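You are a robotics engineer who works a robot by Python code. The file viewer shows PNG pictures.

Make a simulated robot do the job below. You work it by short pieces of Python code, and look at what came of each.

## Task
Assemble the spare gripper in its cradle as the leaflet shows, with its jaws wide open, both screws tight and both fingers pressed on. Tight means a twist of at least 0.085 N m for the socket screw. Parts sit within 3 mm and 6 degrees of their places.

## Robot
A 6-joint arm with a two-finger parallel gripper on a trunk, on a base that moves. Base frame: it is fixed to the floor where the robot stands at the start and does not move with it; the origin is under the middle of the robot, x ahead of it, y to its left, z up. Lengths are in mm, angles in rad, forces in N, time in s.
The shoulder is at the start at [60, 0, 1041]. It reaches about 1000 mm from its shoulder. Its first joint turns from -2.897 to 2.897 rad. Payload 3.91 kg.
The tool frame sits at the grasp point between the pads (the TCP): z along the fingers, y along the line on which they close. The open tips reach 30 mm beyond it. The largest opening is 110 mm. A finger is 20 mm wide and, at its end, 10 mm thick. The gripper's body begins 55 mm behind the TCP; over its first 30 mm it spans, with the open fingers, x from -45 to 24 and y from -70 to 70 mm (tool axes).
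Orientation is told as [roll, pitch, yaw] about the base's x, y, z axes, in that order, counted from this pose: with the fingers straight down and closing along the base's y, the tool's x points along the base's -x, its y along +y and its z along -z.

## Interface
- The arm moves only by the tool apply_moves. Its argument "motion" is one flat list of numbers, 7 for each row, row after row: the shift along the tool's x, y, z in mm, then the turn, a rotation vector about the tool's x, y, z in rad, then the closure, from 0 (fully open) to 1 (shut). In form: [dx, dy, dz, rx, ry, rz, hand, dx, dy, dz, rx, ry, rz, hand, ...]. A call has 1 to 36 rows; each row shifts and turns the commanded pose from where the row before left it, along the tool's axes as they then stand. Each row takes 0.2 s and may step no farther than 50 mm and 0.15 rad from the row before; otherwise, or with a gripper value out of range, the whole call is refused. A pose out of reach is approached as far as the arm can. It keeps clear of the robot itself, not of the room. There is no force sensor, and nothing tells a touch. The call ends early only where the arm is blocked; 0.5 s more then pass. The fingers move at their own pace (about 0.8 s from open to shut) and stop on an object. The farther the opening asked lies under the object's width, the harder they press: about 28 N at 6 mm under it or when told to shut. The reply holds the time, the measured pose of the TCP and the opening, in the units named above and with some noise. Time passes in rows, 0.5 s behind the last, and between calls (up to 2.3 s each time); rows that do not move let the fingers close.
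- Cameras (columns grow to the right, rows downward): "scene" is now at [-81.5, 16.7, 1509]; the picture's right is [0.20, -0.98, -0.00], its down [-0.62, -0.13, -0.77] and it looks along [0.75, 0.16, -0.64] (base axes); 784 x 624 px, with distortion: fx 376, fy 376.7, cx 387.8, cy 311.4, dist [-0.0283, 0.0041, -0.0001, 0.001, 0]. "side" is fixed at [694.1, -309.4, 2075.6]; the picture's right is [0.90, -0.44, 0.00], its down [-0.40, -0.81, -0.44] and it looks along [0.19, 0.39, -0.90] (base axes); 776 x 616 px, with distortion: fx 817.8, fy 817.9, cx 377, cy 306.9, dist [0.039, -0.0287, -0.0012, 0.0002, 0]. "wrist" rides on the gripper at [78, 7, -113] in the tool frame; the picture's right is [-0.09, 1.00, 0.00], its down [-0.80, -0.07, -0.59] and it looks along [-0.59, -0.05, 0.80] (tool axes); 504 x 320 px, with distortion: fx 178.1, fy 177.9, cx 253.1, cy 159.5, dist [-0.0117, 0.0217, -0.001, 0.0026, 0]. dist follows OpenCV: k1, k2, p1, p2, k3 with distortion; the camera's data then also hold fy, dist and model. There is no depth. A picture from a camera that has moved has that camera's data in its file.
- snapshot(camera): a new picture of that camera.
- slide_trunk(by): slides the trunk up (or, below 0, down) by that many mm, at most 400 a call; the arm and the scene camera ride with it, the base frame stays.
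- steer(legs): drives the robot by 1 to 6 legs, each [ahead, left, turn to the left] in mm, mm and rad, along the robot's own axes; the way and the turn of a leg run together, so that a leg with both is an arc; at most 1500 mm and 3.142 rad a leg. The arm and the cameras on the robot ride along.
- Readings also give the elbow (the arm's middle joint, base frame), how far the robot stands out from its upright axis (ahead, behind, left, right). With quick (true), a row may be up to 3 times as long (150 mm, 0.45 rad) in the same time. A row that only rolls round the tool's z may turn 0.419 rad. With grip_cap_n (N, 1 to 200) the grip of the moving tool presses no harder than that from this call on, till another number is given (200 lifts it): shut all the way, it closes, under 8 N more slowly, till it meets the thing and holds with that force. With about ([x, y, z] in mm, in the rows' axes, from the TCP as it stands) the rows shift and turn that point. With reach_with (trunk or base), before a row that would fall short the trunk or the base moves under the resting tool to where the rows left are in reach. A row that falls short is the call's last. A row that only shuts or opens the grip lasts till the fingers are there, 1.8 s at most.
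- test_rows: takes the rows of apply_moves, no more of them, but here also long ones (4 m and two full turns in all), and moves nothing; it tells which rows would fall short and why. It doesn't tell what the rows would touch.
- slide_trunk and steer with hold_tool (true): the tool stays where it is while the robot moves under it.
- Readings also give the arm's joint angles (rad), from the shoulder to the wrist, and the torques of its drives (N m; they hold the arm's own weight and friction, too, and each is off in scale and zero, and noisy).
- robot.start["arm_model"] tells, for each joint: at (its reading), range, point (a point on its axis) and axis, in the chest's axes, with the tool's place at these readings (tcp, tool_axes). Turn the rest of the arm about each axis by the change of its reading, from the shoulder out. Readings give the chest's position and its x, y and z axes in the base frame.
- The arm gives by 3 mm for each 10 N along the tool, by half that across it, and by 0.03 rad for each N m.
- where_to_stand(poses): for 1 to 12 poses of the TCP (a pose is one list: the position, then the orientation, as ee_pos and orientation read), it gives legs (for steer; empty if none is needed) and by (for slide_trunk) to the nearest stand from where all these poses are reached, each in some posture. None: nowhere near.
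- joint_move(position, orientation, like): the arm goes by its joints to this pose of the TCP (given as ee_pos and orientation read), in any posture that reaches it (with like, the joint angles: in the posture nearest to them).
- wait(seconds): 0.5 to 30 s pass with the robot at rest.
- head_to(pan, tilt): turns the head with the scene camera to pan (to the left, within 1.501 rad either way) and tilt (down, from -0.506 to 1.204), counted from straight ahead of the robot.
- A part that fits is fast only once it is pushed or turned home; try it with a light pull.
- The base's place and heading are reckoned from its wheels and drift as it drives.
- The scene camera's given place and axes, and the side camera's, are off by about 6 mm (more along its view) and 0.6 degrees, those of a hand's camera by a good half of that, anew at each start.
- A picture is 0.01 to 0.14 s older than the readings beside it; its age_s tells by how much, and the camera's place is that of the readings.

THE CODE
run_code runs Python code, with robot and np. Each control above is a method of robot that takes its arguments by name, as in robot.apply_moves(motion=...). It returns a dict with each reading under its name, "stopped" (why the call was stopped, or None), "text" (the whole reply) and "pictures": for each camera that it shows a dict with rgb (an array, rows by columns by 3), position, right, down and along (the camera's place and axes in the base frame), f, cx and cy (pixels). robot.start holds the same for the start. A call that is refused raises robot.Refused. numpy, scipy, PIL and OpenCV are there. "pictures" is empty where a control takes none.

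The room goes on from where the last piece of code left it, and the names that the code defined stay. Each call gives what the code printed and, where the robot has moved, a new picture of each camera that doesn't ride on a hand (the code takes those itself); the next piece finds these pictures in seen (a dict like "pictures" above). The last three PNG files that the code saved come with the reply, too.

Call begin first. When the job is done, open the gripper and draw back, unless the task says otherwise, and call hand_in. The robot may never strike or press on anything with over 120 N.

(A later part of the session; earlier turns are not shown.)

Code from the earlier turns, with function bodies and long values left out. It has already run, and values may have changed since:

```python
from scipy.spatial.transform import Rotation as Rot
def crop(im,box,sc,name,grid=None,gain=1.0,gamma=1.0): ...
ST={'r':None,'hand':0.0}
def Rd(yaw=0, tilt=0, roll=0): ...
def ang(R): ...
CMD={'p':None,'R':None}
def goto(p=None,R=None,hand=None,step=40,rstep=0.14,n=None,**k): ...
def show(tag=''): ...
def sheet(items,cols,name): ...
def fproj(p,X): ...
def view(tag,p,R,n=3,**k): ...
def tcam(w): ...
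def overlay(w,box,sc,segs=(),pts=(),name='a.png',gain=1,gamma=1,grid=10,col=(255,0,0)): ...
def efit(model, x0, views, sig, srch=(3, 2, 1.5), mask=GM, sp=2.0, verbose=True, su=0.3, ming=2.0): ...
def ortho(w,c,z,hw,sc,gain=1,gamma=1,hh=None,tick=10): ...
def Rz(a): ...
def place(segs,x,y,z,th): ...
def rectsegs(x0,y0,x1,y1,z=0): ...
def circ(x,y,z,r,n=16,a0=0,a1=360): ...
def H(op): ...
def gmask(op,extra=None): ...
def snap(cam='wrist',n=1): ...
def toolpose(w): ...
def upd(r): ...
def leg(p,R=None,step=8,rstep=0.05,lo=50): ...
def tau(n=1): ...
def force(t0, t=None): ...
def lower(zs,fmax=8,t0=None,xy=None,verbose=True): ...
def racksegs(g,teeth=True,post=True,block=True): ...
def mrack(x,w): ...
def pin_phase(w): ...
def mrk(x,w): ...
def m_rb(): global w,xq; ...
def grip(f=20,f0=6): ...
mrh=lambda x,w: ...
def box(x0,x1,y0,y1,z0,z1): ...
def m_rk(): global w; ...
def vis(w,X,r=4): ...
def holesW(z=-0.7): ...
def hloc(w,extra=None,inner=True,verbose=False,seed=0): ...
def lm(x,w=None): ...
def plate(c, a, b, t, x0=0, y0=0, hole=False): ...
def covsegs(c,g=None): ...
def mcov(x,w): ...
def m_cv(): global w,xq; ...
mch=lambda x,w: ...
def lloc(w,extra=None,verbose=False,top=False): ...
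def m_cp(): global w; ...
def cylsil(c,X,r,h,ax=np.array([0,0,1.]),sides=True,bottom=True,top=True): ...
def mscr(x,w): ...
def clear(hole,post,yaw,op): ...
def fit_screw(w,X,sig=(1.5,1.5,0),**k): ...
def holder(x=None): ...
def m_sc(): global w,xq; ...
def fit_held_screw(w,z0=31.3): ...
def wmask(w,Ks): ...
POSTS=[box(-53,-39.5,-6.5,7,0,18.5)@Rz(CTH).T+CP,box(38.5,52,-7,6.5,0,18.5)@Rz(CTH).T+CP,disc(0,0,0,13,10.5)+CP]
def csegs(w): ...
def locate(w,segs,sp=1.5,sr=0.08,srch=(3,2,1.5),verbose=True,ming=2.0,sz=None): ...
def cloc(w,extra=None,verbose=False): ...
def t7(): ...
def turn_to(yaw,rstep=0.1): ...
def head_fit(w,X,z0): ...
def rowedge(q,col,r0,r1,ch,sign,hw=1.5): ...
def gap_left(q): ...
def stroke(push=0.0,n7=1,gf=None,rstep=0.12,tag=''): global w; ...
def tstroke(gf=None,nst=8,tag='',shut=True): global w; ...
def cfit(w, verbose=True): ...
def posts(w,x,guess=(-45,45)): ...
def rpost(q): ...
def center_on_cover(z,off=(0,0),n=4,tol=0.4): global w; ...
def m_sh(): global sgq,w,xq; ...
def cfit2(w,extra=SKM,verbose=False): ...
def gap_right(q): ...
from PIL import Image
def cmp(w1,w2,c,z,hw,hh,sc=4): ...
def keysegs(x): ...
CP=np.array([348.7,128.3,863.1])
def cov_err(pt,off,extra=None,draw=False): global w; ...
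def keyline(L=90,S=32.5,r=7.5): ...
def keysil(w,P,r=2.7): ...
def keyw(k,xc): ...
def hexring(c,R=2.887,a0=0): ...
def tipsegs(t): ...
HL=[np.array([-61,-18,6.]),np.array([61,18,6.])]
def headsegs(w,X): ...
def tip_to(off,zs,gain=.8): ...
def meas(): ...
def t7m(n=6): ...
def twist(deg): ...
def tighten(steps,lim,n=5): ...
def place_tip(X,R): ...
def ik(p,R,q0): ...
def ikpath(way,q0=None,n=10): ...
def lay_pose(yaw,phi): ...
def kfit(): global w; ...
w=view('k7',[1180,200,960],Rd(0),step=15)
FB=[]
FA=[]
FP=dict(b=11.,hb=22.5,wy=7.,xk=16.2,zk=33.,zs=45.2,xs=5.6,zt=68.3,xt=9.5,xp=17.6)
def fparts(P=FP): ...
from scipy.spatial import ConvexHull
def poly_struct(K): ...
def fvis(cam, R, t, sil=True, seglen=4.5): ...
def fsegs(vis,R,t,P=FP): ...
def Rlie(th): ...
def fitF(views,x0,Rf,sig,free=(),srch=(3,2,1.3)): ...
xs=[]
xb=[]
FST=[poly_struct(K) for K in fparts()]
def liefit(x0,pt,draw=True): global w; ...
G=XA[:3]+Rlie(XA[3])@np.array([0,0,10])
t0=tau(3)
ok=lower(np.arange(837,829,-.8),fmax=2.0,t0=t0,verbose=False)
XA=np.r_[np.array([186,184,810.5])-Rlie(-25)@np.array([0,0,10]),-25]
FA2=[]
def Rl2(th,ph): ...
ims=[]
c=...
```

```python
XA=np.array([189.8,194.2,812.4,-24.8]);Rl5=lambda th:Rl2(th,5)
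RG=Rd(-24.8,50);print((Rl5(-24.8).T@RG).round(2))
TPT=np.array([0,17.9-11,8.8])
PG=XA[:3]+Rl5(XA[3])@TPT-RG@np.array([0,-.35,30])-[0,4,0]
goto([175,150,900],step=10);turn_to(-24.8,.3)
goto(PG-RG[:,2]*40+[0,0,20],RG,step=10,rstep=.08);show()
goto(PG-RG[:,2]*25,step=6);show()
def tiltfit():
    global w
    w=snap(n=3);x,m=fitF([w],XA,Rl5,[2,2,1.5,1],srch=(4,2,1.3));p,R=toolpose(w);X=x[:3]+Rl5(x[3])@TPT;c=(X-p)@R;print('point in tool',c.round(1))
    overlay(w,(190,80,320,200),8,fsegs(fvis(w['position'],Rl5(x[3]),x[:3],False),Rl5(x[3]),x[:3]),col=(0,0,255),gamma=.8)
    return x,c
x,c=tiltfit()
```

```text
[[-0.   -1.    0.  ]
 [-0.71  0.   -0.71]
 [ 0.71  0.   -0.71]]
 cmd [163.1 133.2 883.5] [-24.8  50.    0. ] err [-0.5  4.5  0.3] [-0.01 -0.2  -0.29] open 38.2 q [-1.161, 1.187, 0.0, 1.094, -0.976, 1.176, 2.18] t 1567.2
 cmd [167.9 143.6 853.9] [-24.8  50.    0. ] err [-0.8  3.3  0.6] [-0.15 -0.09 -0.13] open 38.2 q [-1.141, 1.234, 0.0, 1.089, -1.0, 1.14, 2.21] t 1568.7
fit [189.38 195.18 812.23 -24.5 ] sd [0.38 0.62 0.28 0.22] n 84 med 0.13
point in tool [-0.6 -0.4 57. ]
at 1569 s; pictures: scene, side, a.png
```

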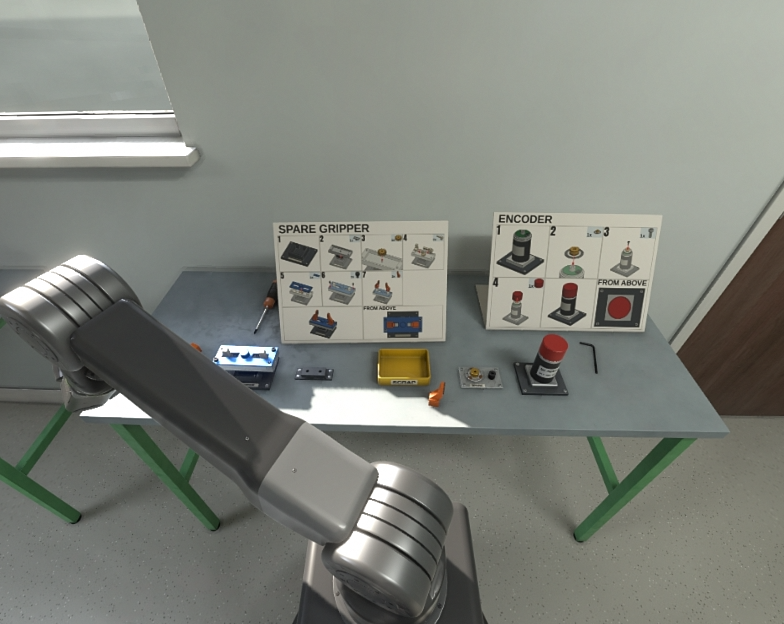

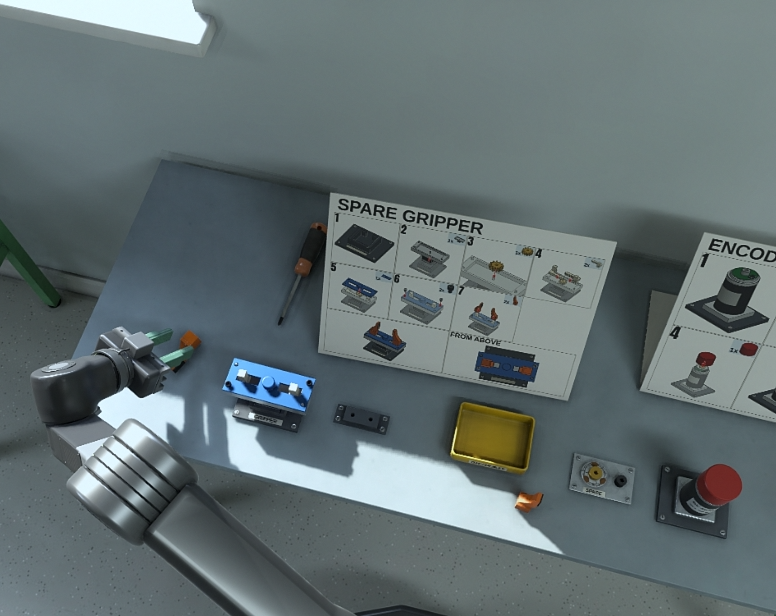

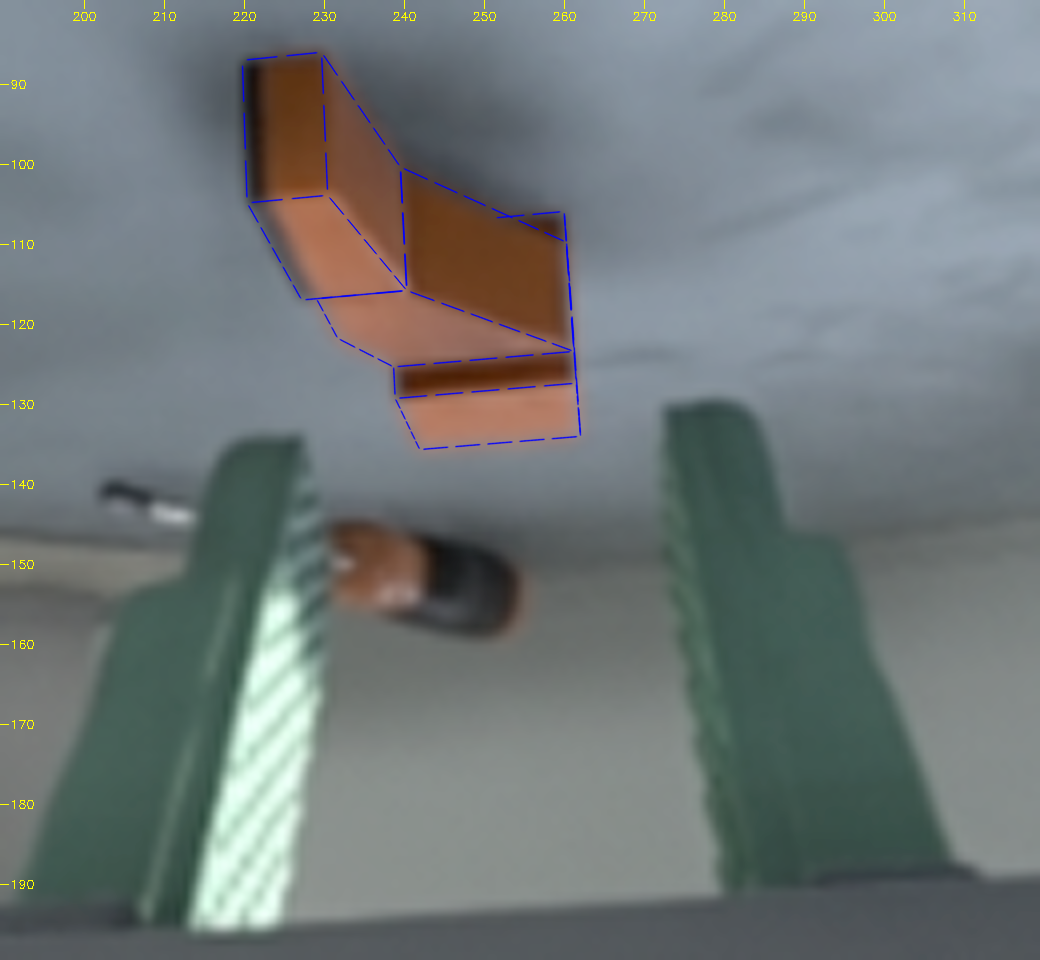

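```python
t0=tau(2)
goto(CMD['p']+CMD['R']@np.array([c[0],c[1]+.35,c[2]-42]),step=4);x,c=tiltfit();print(force(t0).round(1))
goto(CMD['p']+CMD['R']@np.array([c[0],c[1]+.35,c[2]-30]),step=3);x,c=tiltfit();f=force(t0);print(f.round(1))
assert np.linalg.norm(f)<5 and np.abs(c-[0,-.35,30]).max()<2.5
grip(200,6);print(force(t0).round(1));wg=snap(n=3)
goto(CMD['p']+[0,0,15],step=3);upd(robot.wait(seconds=1));wl=snap(n=3);print(ST['r']['opening'])
def heldfit(w,R0_,t0_,sig=(1,.3,1,2,1,1),srch=(3,2,1.3),verbose=True):
    q=tcam(w);q['mask']=gmask(w['open']);vis=fvis(q['position'],R0_,np.array(t0_,float))
    Rx_=lambda y:Rot.from_rotvec(np.radians(y[3:6])).as_matrix()@R0_
    y=efit(lambda y,q:fsegs(vis,Rx_(y),y[:3]),list(t0_)+[0,0,0],[q],sig,srch=srch,verbose=verbose)
    return Rx_(y),y[:3],q
p,R=toolpose(w);RH=R.T@Rl5(x[3]);TH=(x[:3]-p)@R
ims=[]
for q in(wg,wl):
    R1,t1,qq=heldfit(q,RH,TH,sig=(1.5,.5,1.5,1,3,1))
    ims.append(overlay(qq,(200,90,310,200),8,fsegs(fvis(qq['position'],R1,t1,False),R1,t1),name=None,col=(0,0,255),gamma=.8))
sheet(ims,2,'a.png')
```

```text
fit [190.27 194.15 811.3  -24.56] sd [0.31 0.54 0.22 0.21] n 86 med 0.12
point in tool [ 0.6 -0.  41.5]
[-0.1 -0.9  0.5]
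fit [189.95 194.72 811.7  -24.76] sd [0.34 0.5  0.2  0.21] n 71 med 0.12
point in tool [-0.4 -1.6 28.6]
[-0.7  0.   0.3]
grip 21.8 21.0
[-0.2  0.3 -0. ]
21.0
fit [-1.41 -0.84 39.45  0.21  0.47  1.15] sd [0.5  0.31 0.82 0.57 0.39 0.57] n 51 med 0.13
fit [-1.4  -0.92 39.58  0.11  0.61  1.38] sd [0.48 0.31 0.8  0.56 0.38 0.56] n 51 med 0.14
at 1578 s; pictures: scene, side, a.png
```

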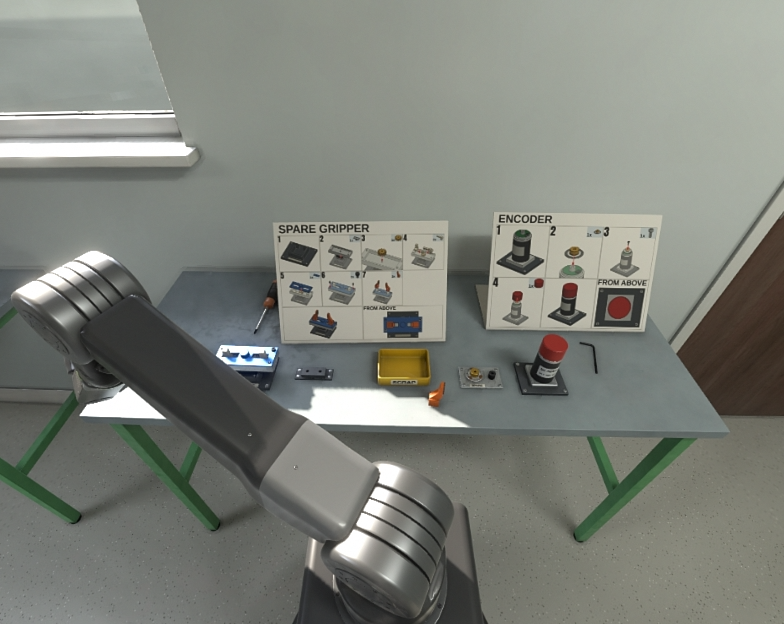

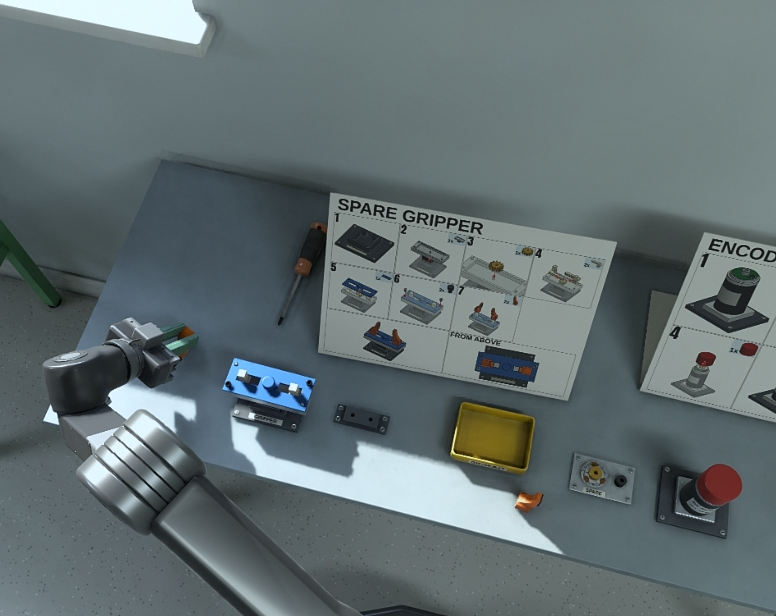

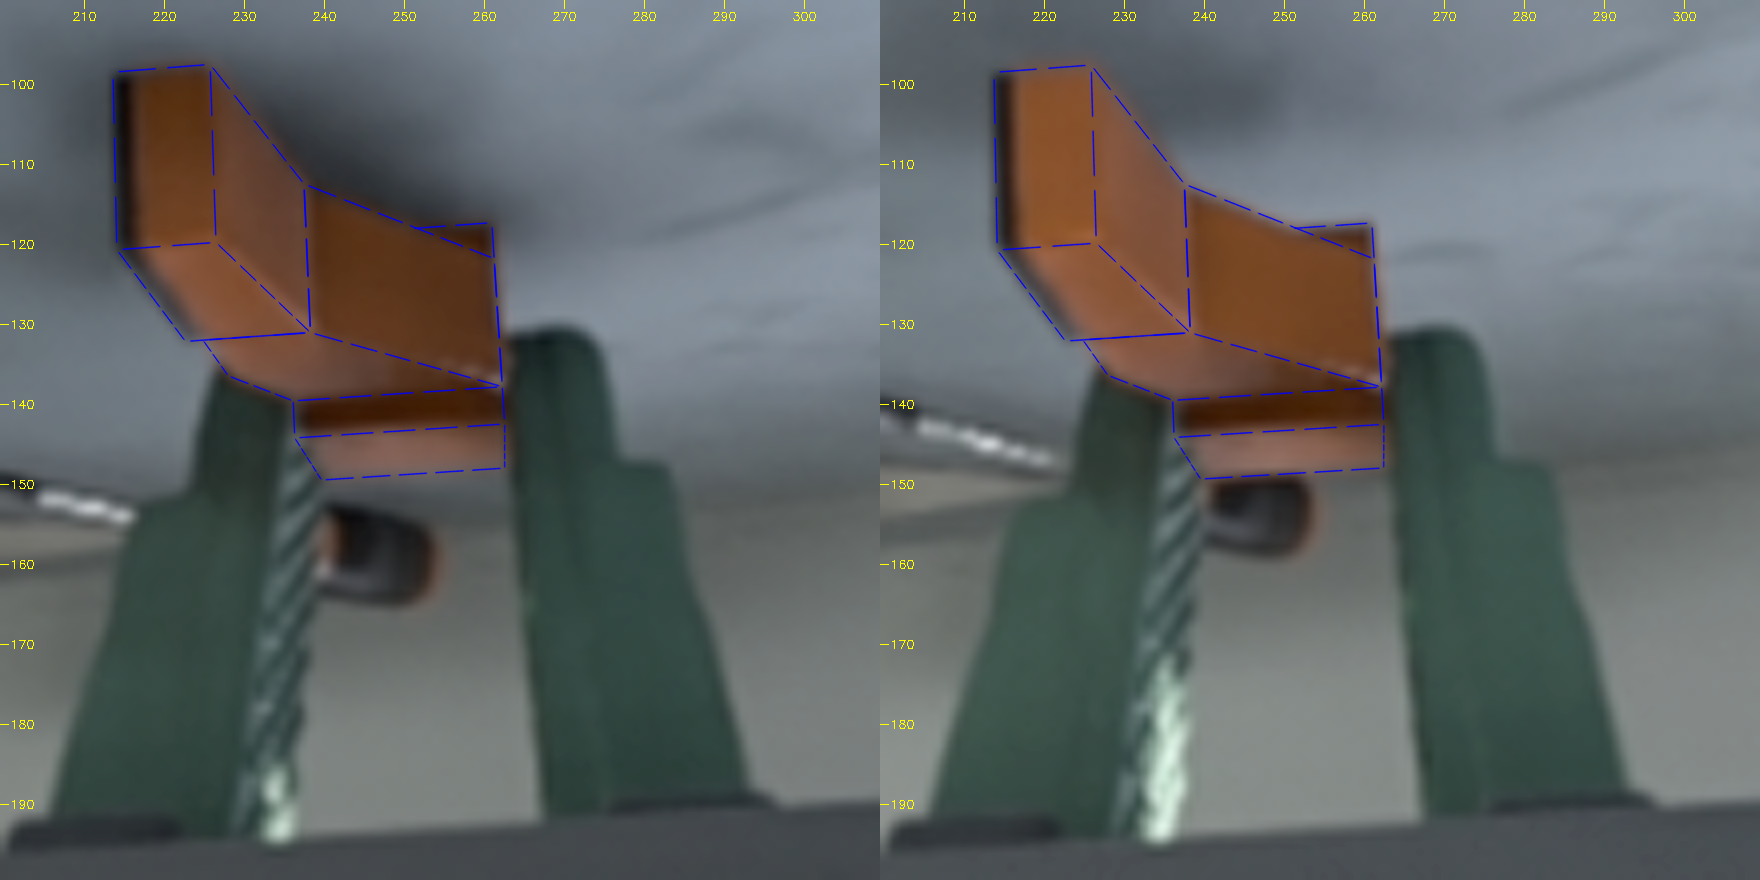

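```python
RH,TH=R1,t1
zl=RH[:,2];tilt=-np.degrees(np.arctan2(zl[0],-zl[2]));RU=Rd(-24.8,tilt);print(tilt,(RU@RH).round(3))
PU=np.array([145,80,799.5])-RU@TH;print(PU)
print(ikpath([(CMD['p'],CMD['R']),([160,130,900],Rd(-24.8,0)),(PU+[0,0,50],RU),(PU,RU)])[::5].round(2))
IMS=[]
leg([160,130,900],Rd(-24.8,0),step=8,rstep=.06,lo=19)
leg(PU+[0,0,50],RU,step=8,rstep=.06,lo=19)
w=leg(PU+[0,0,12],step=5,lo=19);show()
R2,t2,qq=heldfit(w,RH,TH,sig=(1.5,.5,1.5,1,3,1))
Image.fromarray(w['rgb']).resize((1512,960),Image.BICUBIC).save('a.png')
```

```text
-44.48234424270417 [[ 0.901  0.433 -0.011]
 [-0.433  0.901  0.005]
 [ 0.012  0.     1.   ]]
[155.381 104.654 828.721]
[[-1.11  1.23  0.    1.11 -1.02  1.11  2.21]
 [-1.07  1.11  0.    1.04 -0.51  1.03  1.81]
 [-0.98  1.07  0.    0.89  0.    1.18  1.44]
 [-0.87  1.13  0.    0.78  0.39  1.34  1.23]
 [-0.78  1.23  0.    0.67  0.73  1.55  1.11]
 [-0.78  1.27  0.    0.67  0.73  1.53  1.09]
 [-0.78  1.31  0.    0.66  0.73  1.5   1.07]]
[160. 130. 900.] open 21.0 tq [0.3, -31.12, 0.35, -8.34, -0.74, 0.14, -0.17] t 1581.0
[155. 105. 879.] open 21.0 tq [0.69, -33.52, 0.47, -7.92, 0.18, 0.35, -0.15] t 1584.1
[155. 105. 841.] open 21.0 tq [0.27, -34.09, 0.44, -7.43, 0.14, 0.34, -0.18] t 1586.0
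 cmd [155.4 104.7 840.7] [-24.8 -44.5  -0. ] err [-0.5  5.9 -0.3] [-0.14  0.06  0.11] open 21.0 q [-0.778, 1.299, 0.0, 0.641, 0.726, 1.522, 1.084] t 1586.0
fit [-1.25 -0.92 39.97 -0.11  0.21 -0.13] sd [0.49 0.33 0.82 0.59 0.4  0.58] n 49 med 0.09
at 1586 s; pictures: scene, side, a.png
```

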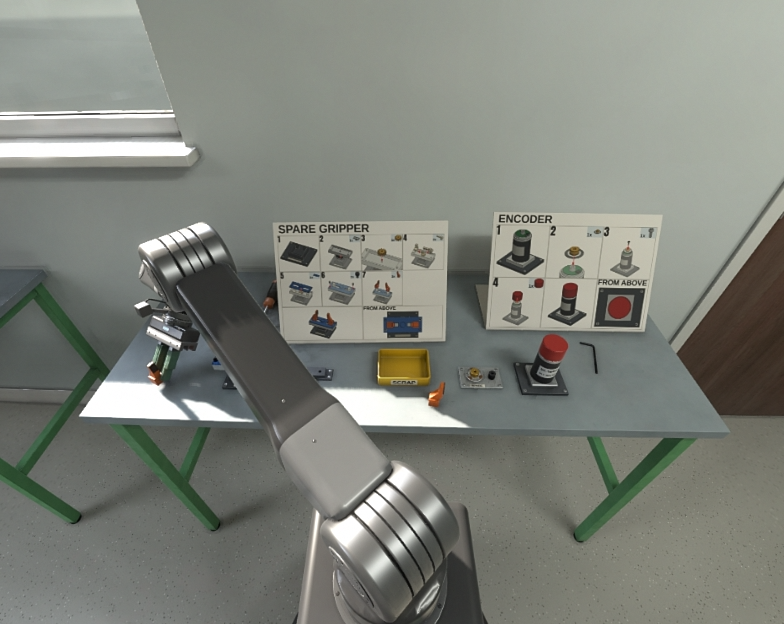

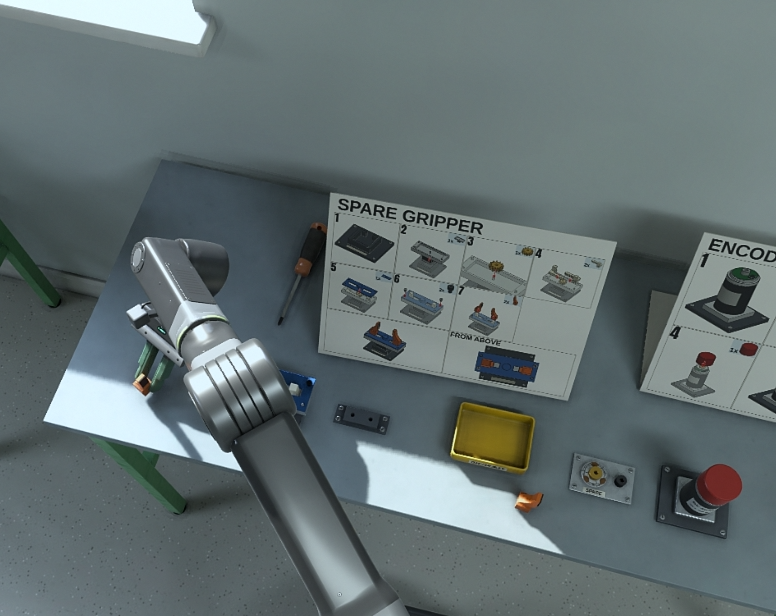

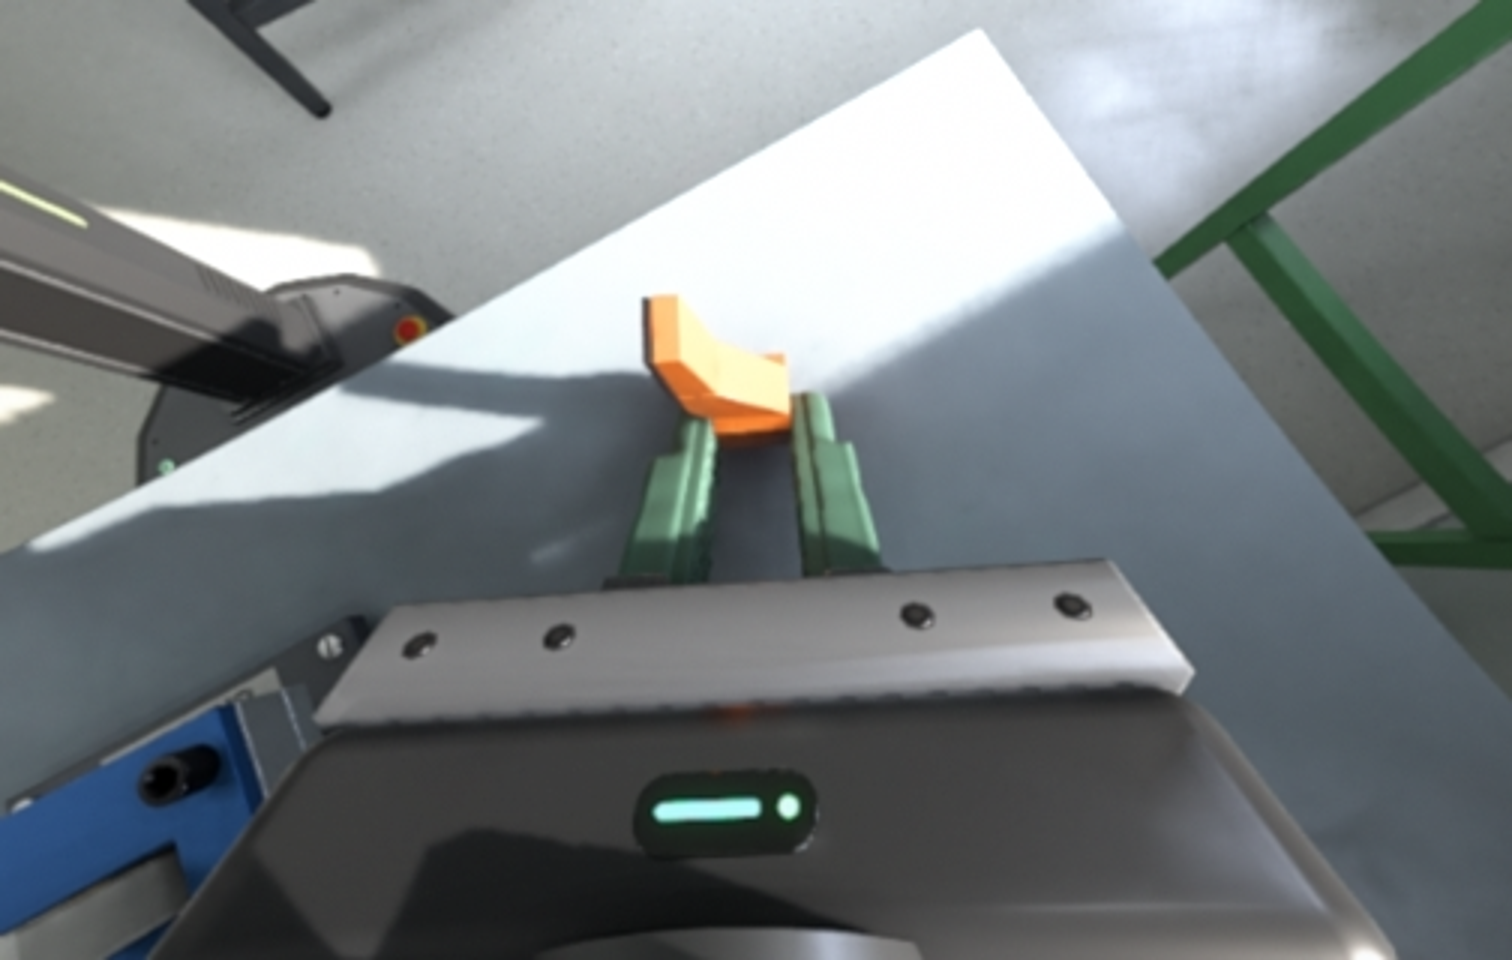

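```python
w_side=w
goto(PU+[0,0,5],step=3);t0=tau(3)
ok=lower(PU[2]+np.arange(4,-5,-.8),fmax=1.8,t0=t0)
assert not ok
goto(hand=H(26));goto(hand=H(44));w1=snap()
goto(CMD['p']+[0,0,1.5],step=3)
goto(CMD['p']-CMD['R'][:,2]*45,step=6);w2=snap()
goto(CMD['p']+[0,0,80],step=12)
X=CP+HL[0]-[0,0,6]
sheet([crop(q['rgb'],(180,70,330,200),4,None) for q in(w1,w2)]+[overlay(w_side,(20,215,110,290),7,[circ(*X,5,24),circ(X[0],X[1],X[2]+6,5,24)],name=None)],3,'a.png')
```

```text
z 832.7 err [-1.1  4.4  1.7] F [0.3 0.  0.3] open 21.0
z 831.9 err [-1.   4.4  2.5] F [-0.2  0.1 -0.2] open 21.0
z 831.1 err [-2.9  3.  -0. ] F [-0.2 -0.4 -0.3] open 21.0
z 830.3 err [-2.9  3.9  0.3] F [0.3 0.2 0.4] open 21.0
z 829.5 err [-2.1  5.  -0.5] F [0.  0.  0.1] open 21.0
z 828.7 err [-1.4  4.  -0. ] F [0.1 0.1 0.3] open 21.0
z 827.9 err [-1.2  3.9  0.5] F [-0.2  0.1  2.5] open 21.0
at 1598 s; pictures: scene, side, a.png
```

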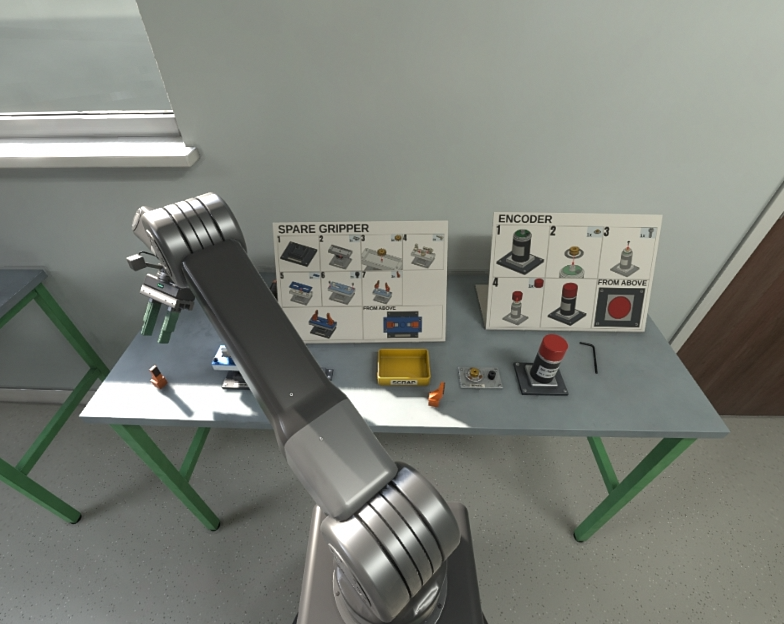

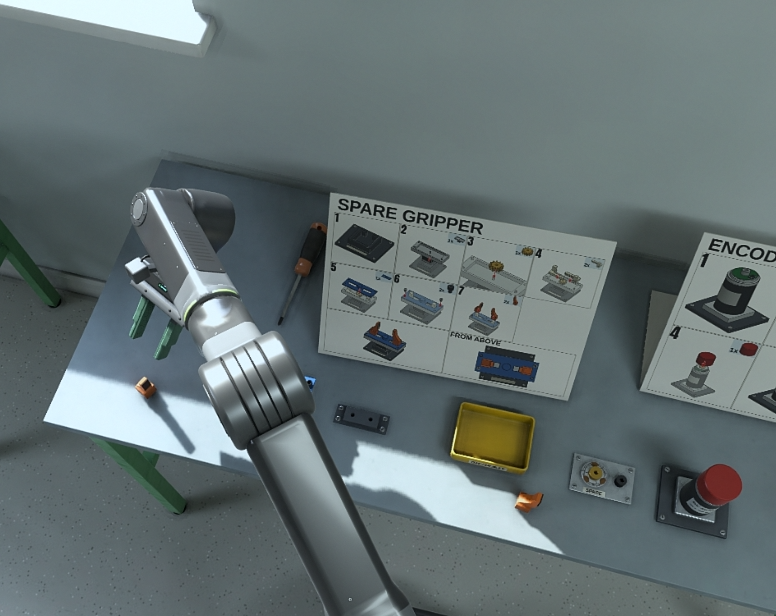

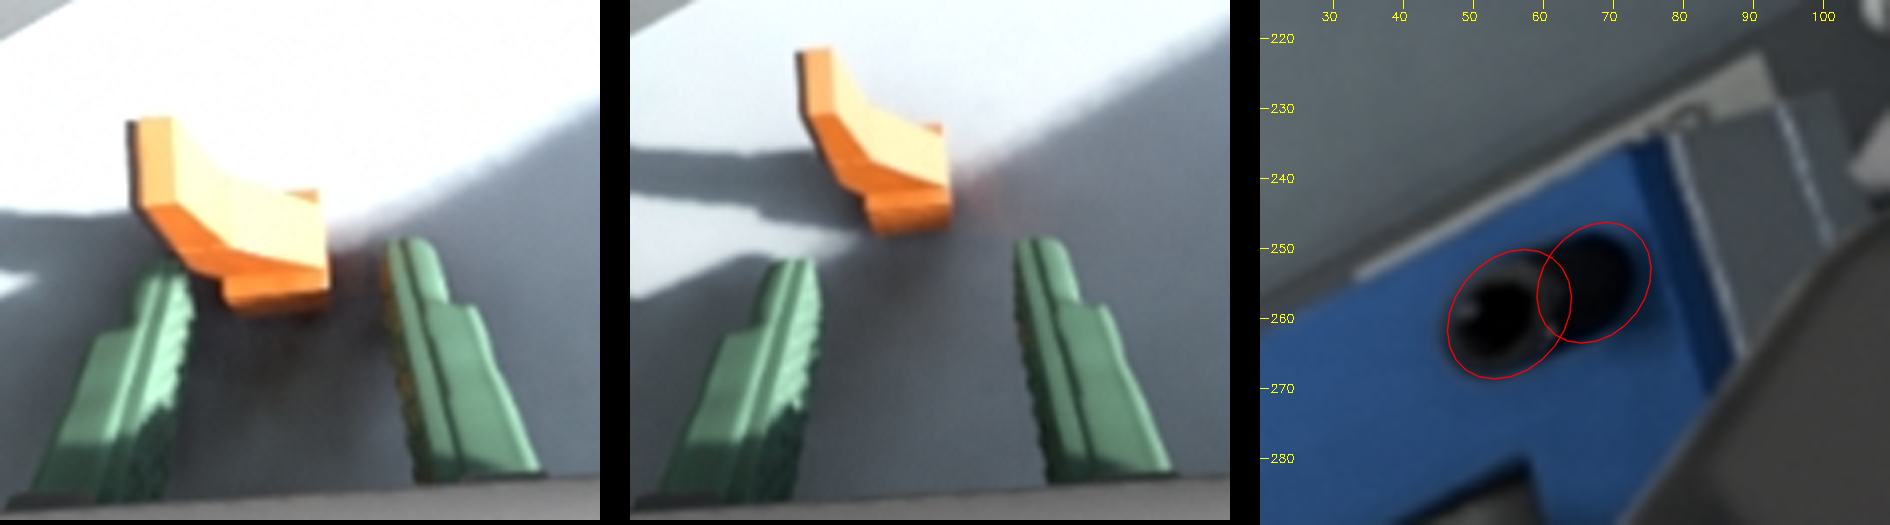

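```python
goto([260,130,980],Rd(0),step=15,rstep=.1)
goto([349,125,945],hand=H(36),step=15)
goto([349,125,922],step=6)
x=center_on_cover(922);print(x,posts(w,x,(-43,43)))
goto([CMD['p'][0],CMD['p'][1],900],step=4);t0=tau(2)
for op in(46,52,56,60,64):
    goto(hand=H(op),grip_cap_n=8);upd(robot.wait(seconds=.5));print(op,ST['r']['opening'],force(t0).round(1))
    if ST['r']['opening']<op-1.5: break
goto(hand=H(40));goto(CMD['p']+[0,0,30],step=5)
w=view('sp',[349,150,930],Rd(0),step=8,n=4);x,sg=cfit2(w,None);print(x,posts(w,x,(-46,46)))
Image.fromarray(ortho(w,x[:2],x[2],80,11,hh=40,gamma=.8)).save('a.png')
```

```text
e [-1.08  2.26] h 29.7 th -0.65
e [ 0.34 -1.6 ] h 29.8 th -0.7
e [0.31 1.37] h 29.4 th -0.75
e [ 0.45 -1.53] h 29.6 th -0.84
[348.289 128.784 862.417  -0.837] [array([-42.81,  -1.13]), array([42.11, -1.55])]
46 46.0 [-0.2  0.1  0.4]
52 52.1 [-0.2 -0.1  0.3]
56 56.0 [-0.2  0.   0.5]
60 59.5 [ 1.2 -0.2  0.5]
64 61.4 [ 2.  -1.6 -0.6]
sp cmd [349. 150. 930.] [-0. -0. -0.] err [-1.1  3.5  0.3] [-0.06 -0.29  0.06] open 40.4 q [-0.757, 0.808, 0.0, 1.342, -0.003, 0.995, 0.791] t 1618.0
[348.908 127.546 863.111  -0.731] [array([-46.66,   0.28]), array([46.23,  0.07])]
at 1618 s; pictures: scene, side, a.png
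```

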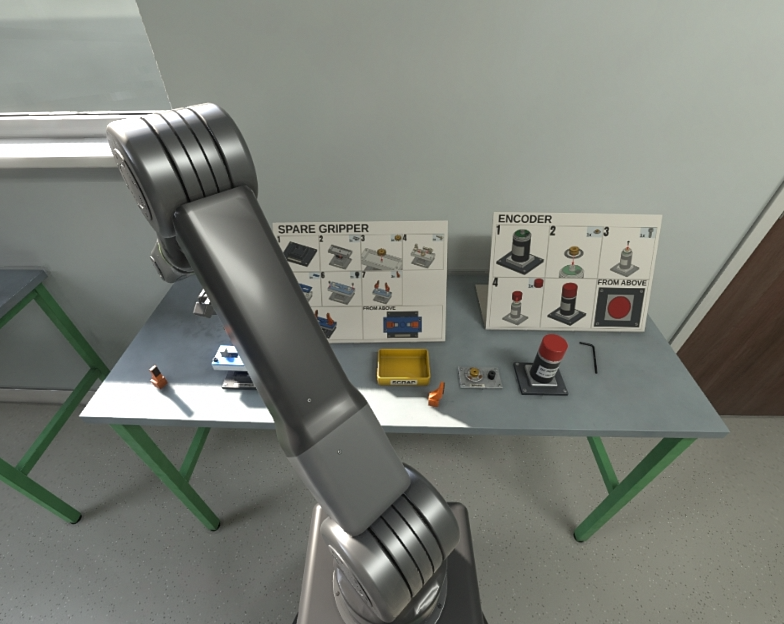

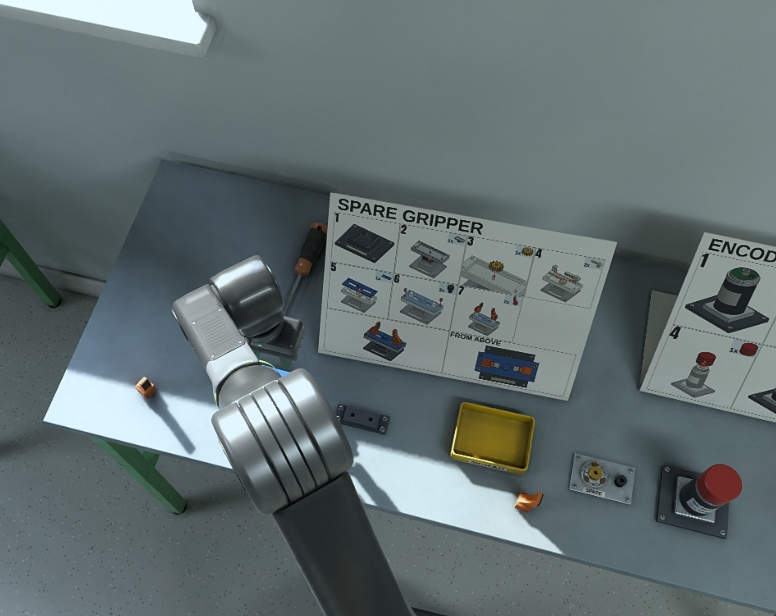

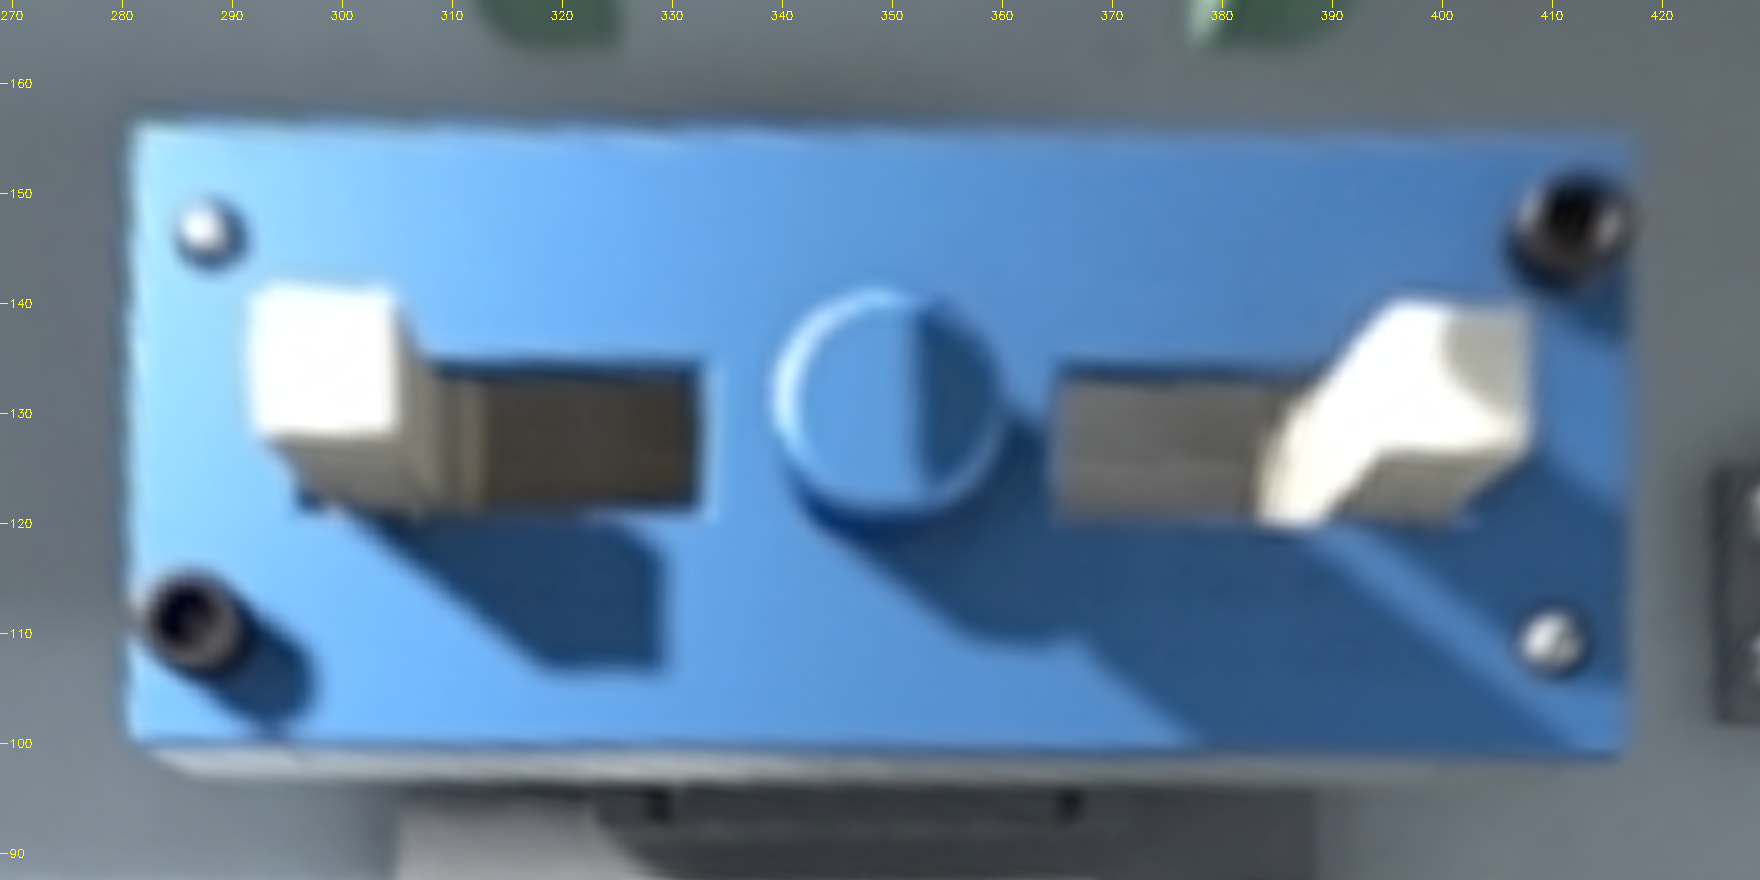

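```python
CP=np.array([348.7,128.0,863.0]);CTH=-0.5
POSTS[0]=box(-53.2,-39.7,-6.8,6.8,0,18.5)+CP;POSTS[1]=box(39.7,53.2,-6.8,6.8,0,18.5)+CP
FPT=np.array([1.5,0,22.1])
def upfit(x0,draw=True,srch=(4,2,1.3)):
    global w
    w=snap(n=3);x,m=fitF([w],x0,Rz,[2.5,2.5,.5,2],srch=srch);p,R=toolpose(w);X=x[:3]+Rz(x[3])@FPT;c=(X-p)@R;print('point in tool',c.round(1))
    if draw: overlay(w,(200,70,310,190),8,fsegs(fvis(w['position'],Rz(x[3]),x[:3],False),Rz(x[3]),x[:3]),col=(0,0,255),gamma=.8)
    return x,c
XA=np.array([143.8,84,799.5,-25.5])
goto([300,130,960],step=15)
goto([145,80,950],Rd(64.5),step=20,hand=H(30))
goto([145,80,910],step=10)
x,c=upfit(XA,srch=(5,3,2,1.3))
```

```text
fit [144.28  85.84 799.54 -24.09] sd [0.24 0.22 0.48 0.9 ] n 56 med 0.16
point in tool [ 0.4 -1.3 86.6]
at 1624 s; pictures: scene, side, a.png
```

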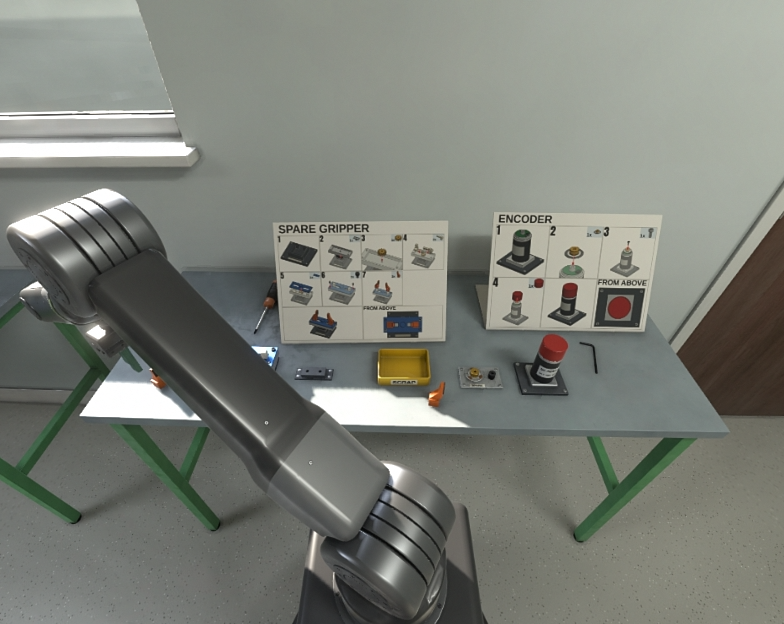

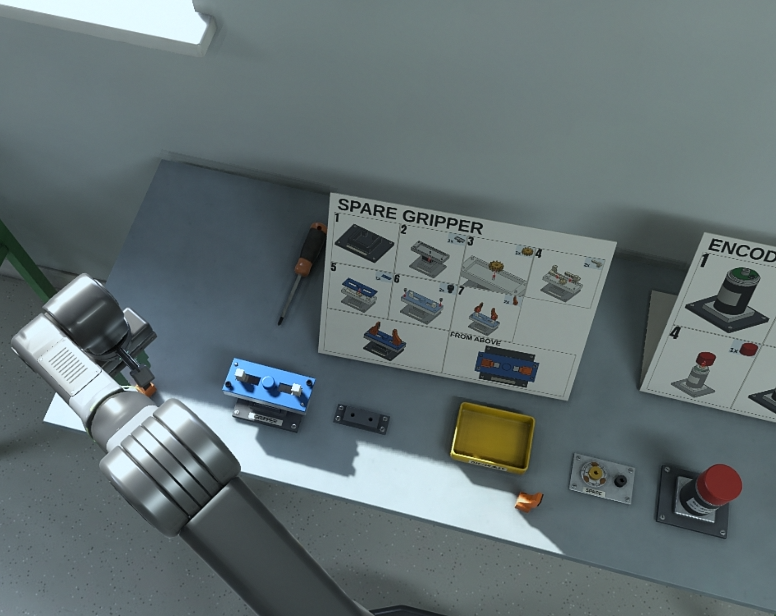

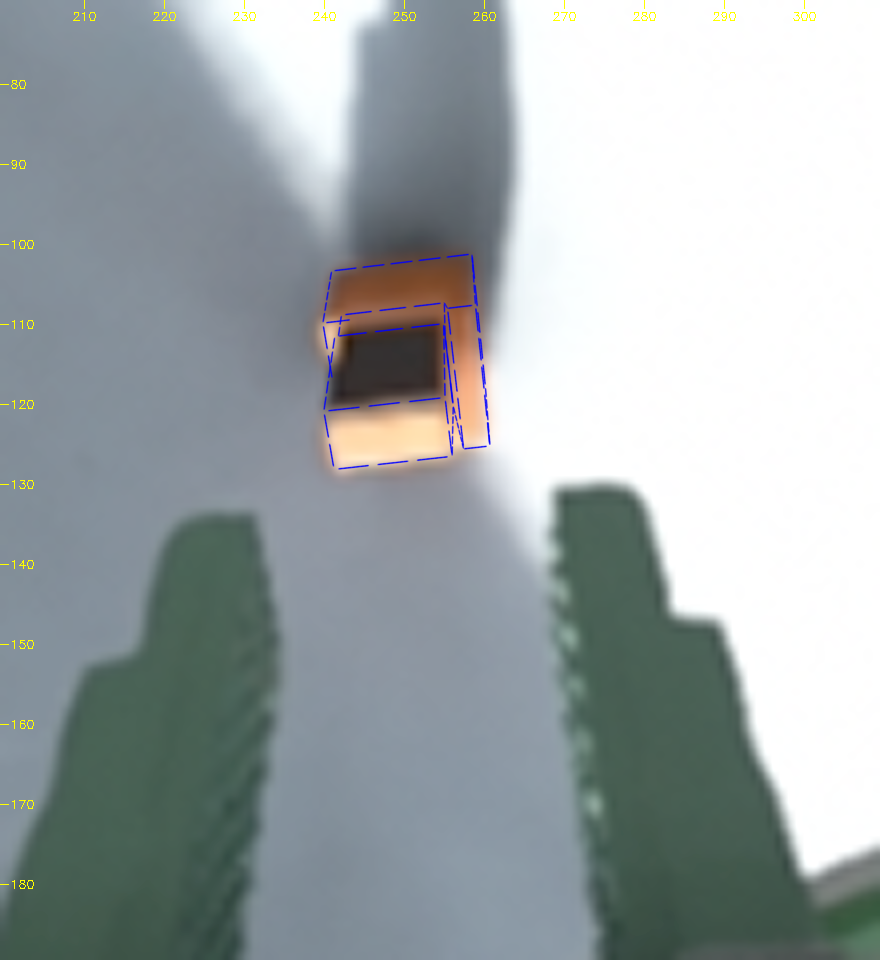

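```python
def pick_finger(x,c):
    global RH,TH,t0
    for z in(885,866,857,854):
        d=CMD['R']@np.array([c[0],c[1]+.35,0])*.8
        goto([CMD['p'][0]+d[0],CMD['p'][1]+d[1],z],Rd(x[3]+90) if z>860 else None,step=5)
        x,c=upfit(np.r_[x[:2],799.5,x[3]],False,srch=(3,2,1.3))
    for k_ in range(3):
        if abs(c[1]+.35)<.7 and abs(c[0])<1.2: break
        goto(CMD['p']+CMD['R']@np.array([c[0],c[1]+.35,0])*.7,step=3);x,c=upfit(np.r_[x[:2],799.5,x[3]],False,srch=(3,2,1.3))
    t0=tau(3);assert c[2]>30.8
    goto(hand=H(17));print('open',ST['r']['opening'],force(t0).round(1))
    ok=lower(np.arange(853,847,-.8),fmax=2.0,t0=t0)
    x,c=upfit(np.r_[x[:2],799.5,x[3]],False,srch=(3,2,1.3));p,R=toolpose(w);RH=R.T@Rz(x[3]);TH=(x[:3]-p)@R;print('origin in tool',TH.round(2))
    grip(200,6);print(force(t0).round(1))
    goto(CMD['p']+[0,0,20],step=4);wl=snap(n=4)
    R0_=np.diag([1.,-1,-1]);RH,TH,qq=heldfit(wl,R0_,[TH[0],-.35,52.1],sig=(1.5,.6,.3,.7,1.5,.7))
    overlay(qq,(215,105,285,190),11,fsegs(fvis(qq['position'],RH,TH,False),RH,TH),col=(0,0,255),gamma=.8)
    return wl
wl=pick_finger(x,c)
```

```text
fit [144.14  84.95 799.39 -24.43] sd [0.24 0.18 0.47 0.57] n 62 med 0.14
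point in tool [ 1.7 -1.5 62.1]
fit [142.68  86.36 799.57 -23.88] sd [0.26 0.2  0.44 0.75] n 63 med 0.13
point in tool [-1.3  0.9 43.3]
fit [144.21  85.39 799.27 -23.3 ] sd [0.26 0.19 0.43 0.8 ] n 62 med 0.19
point in tool [-0.6 -0.4 34.6]
fit [144.16  85.49 799.67 -23.2 ] sd [0.27 0.19 0.43 0.73] n 63 med 0.21
point in tool [ 0.2  0.2 33. ]
open 17.9 [-0.   0.3  0.1]
z 853.0 err [-0.2  3.4  0.3] F [ 0.   0.7 -0.4] open 21.1
z 852.2 err [-1.3  3.2 -1.2] F [0.2 0.6 1.2] open 17.0
z 851.4 err [-1.3  3.2 -0.4] F [0.3 0.6 1.3] open 17.0
z 850.6 err [-1.4  3.2  0.4] F [-0.1 -1.   2.9] open 17.0
fit [144.71  84.97 799.53 -23.52] sd [0.29 0.27 0.45 1.3 ] n 33 med 0.25
point in tool [-0.4 -0.6 30.8]
origin in tool [-1.99 -0.56 52.9 ]
grip 13.7 13.2
[-0.   0.5  4.6]
fit [-1.66 -0.34 52.16 -0.04 -0.3  -0.03] sd [0.25 0.25 0.3  0.67 0.34 0.64] n 26 med 0.24
at 1636 s; pictures: scene, side, a.png
```

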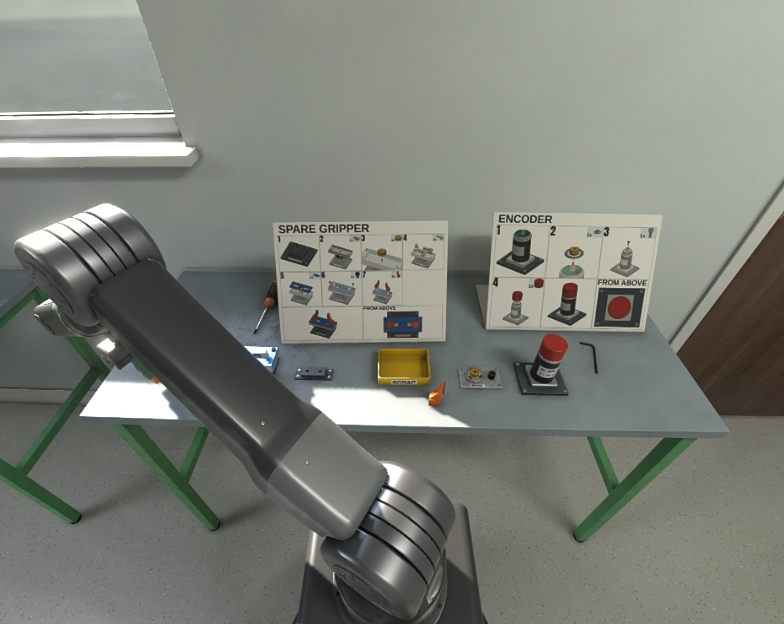

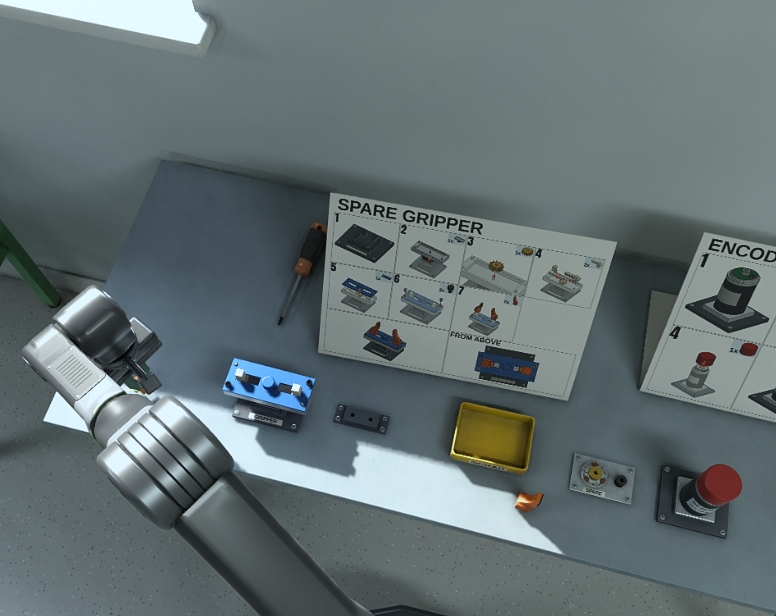

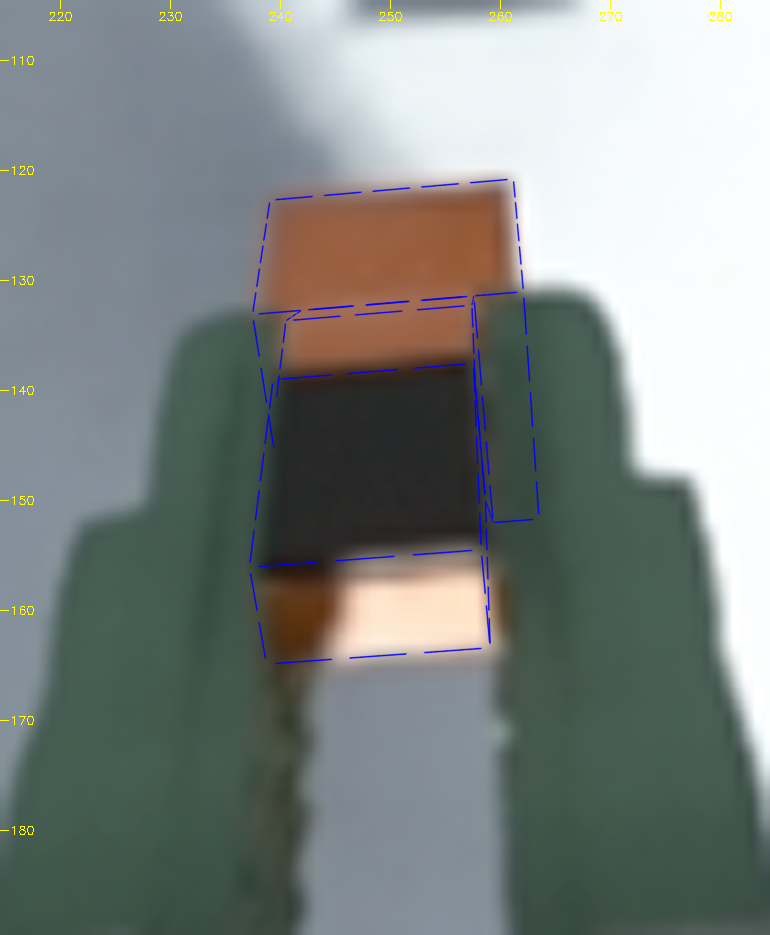

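```python
IMS=[]
leg([170,95,955],Rd(75),step=10,lo=12)
leg([292,124,950],Rd(89.4),step=10,lo=12)
def fmask(): return [K@RH.T+TH for K in fparts()]
SD=-1;PX=46.3
w=snap(n=4);x,sg=cfit2(w,fmask(),True);p,R=toolpose(w);print(((p+R@TH-x[:3])@Rz(x[3])).round(2))
ps=place(place(rectsegs(-5.75,-5.75,5.75,5.75),SD*PX,0,17.8,0),*x)
overlay(w,(180,0,320,160),7,list(sg)+ps,gamma=.8)
R2,t2,qq=heldfit(w,RH,TH,sig=(1.5,.6,.3,.7,1.5,.7))
```

```text
[170.  95. 955.] open 13.2 tq [0.38, -29.39, 0.43, -7.8, -0.9, -0.02, -0.14] t 1638.7
[292. 124. 950.] open 13.2 tq [0.15, -25.1, 0.46, -7.66, -0.86, 0.14, -0.1] t 1641.7
fit [349.59 127.22 863.19  -0.4 ] sd [0.28 0.08 0.43 0.14] n 102 med 0.1
[-59.5   -0.79  33.21]
fit [-1.8  -0.38 52.21 -0.01 -0.31 -0.06] sd [0.25 0.26 0.3  0.67 0.34 0.65] n 26 med 0.22
at 1642 s; pictures: scene, side, a.png
```

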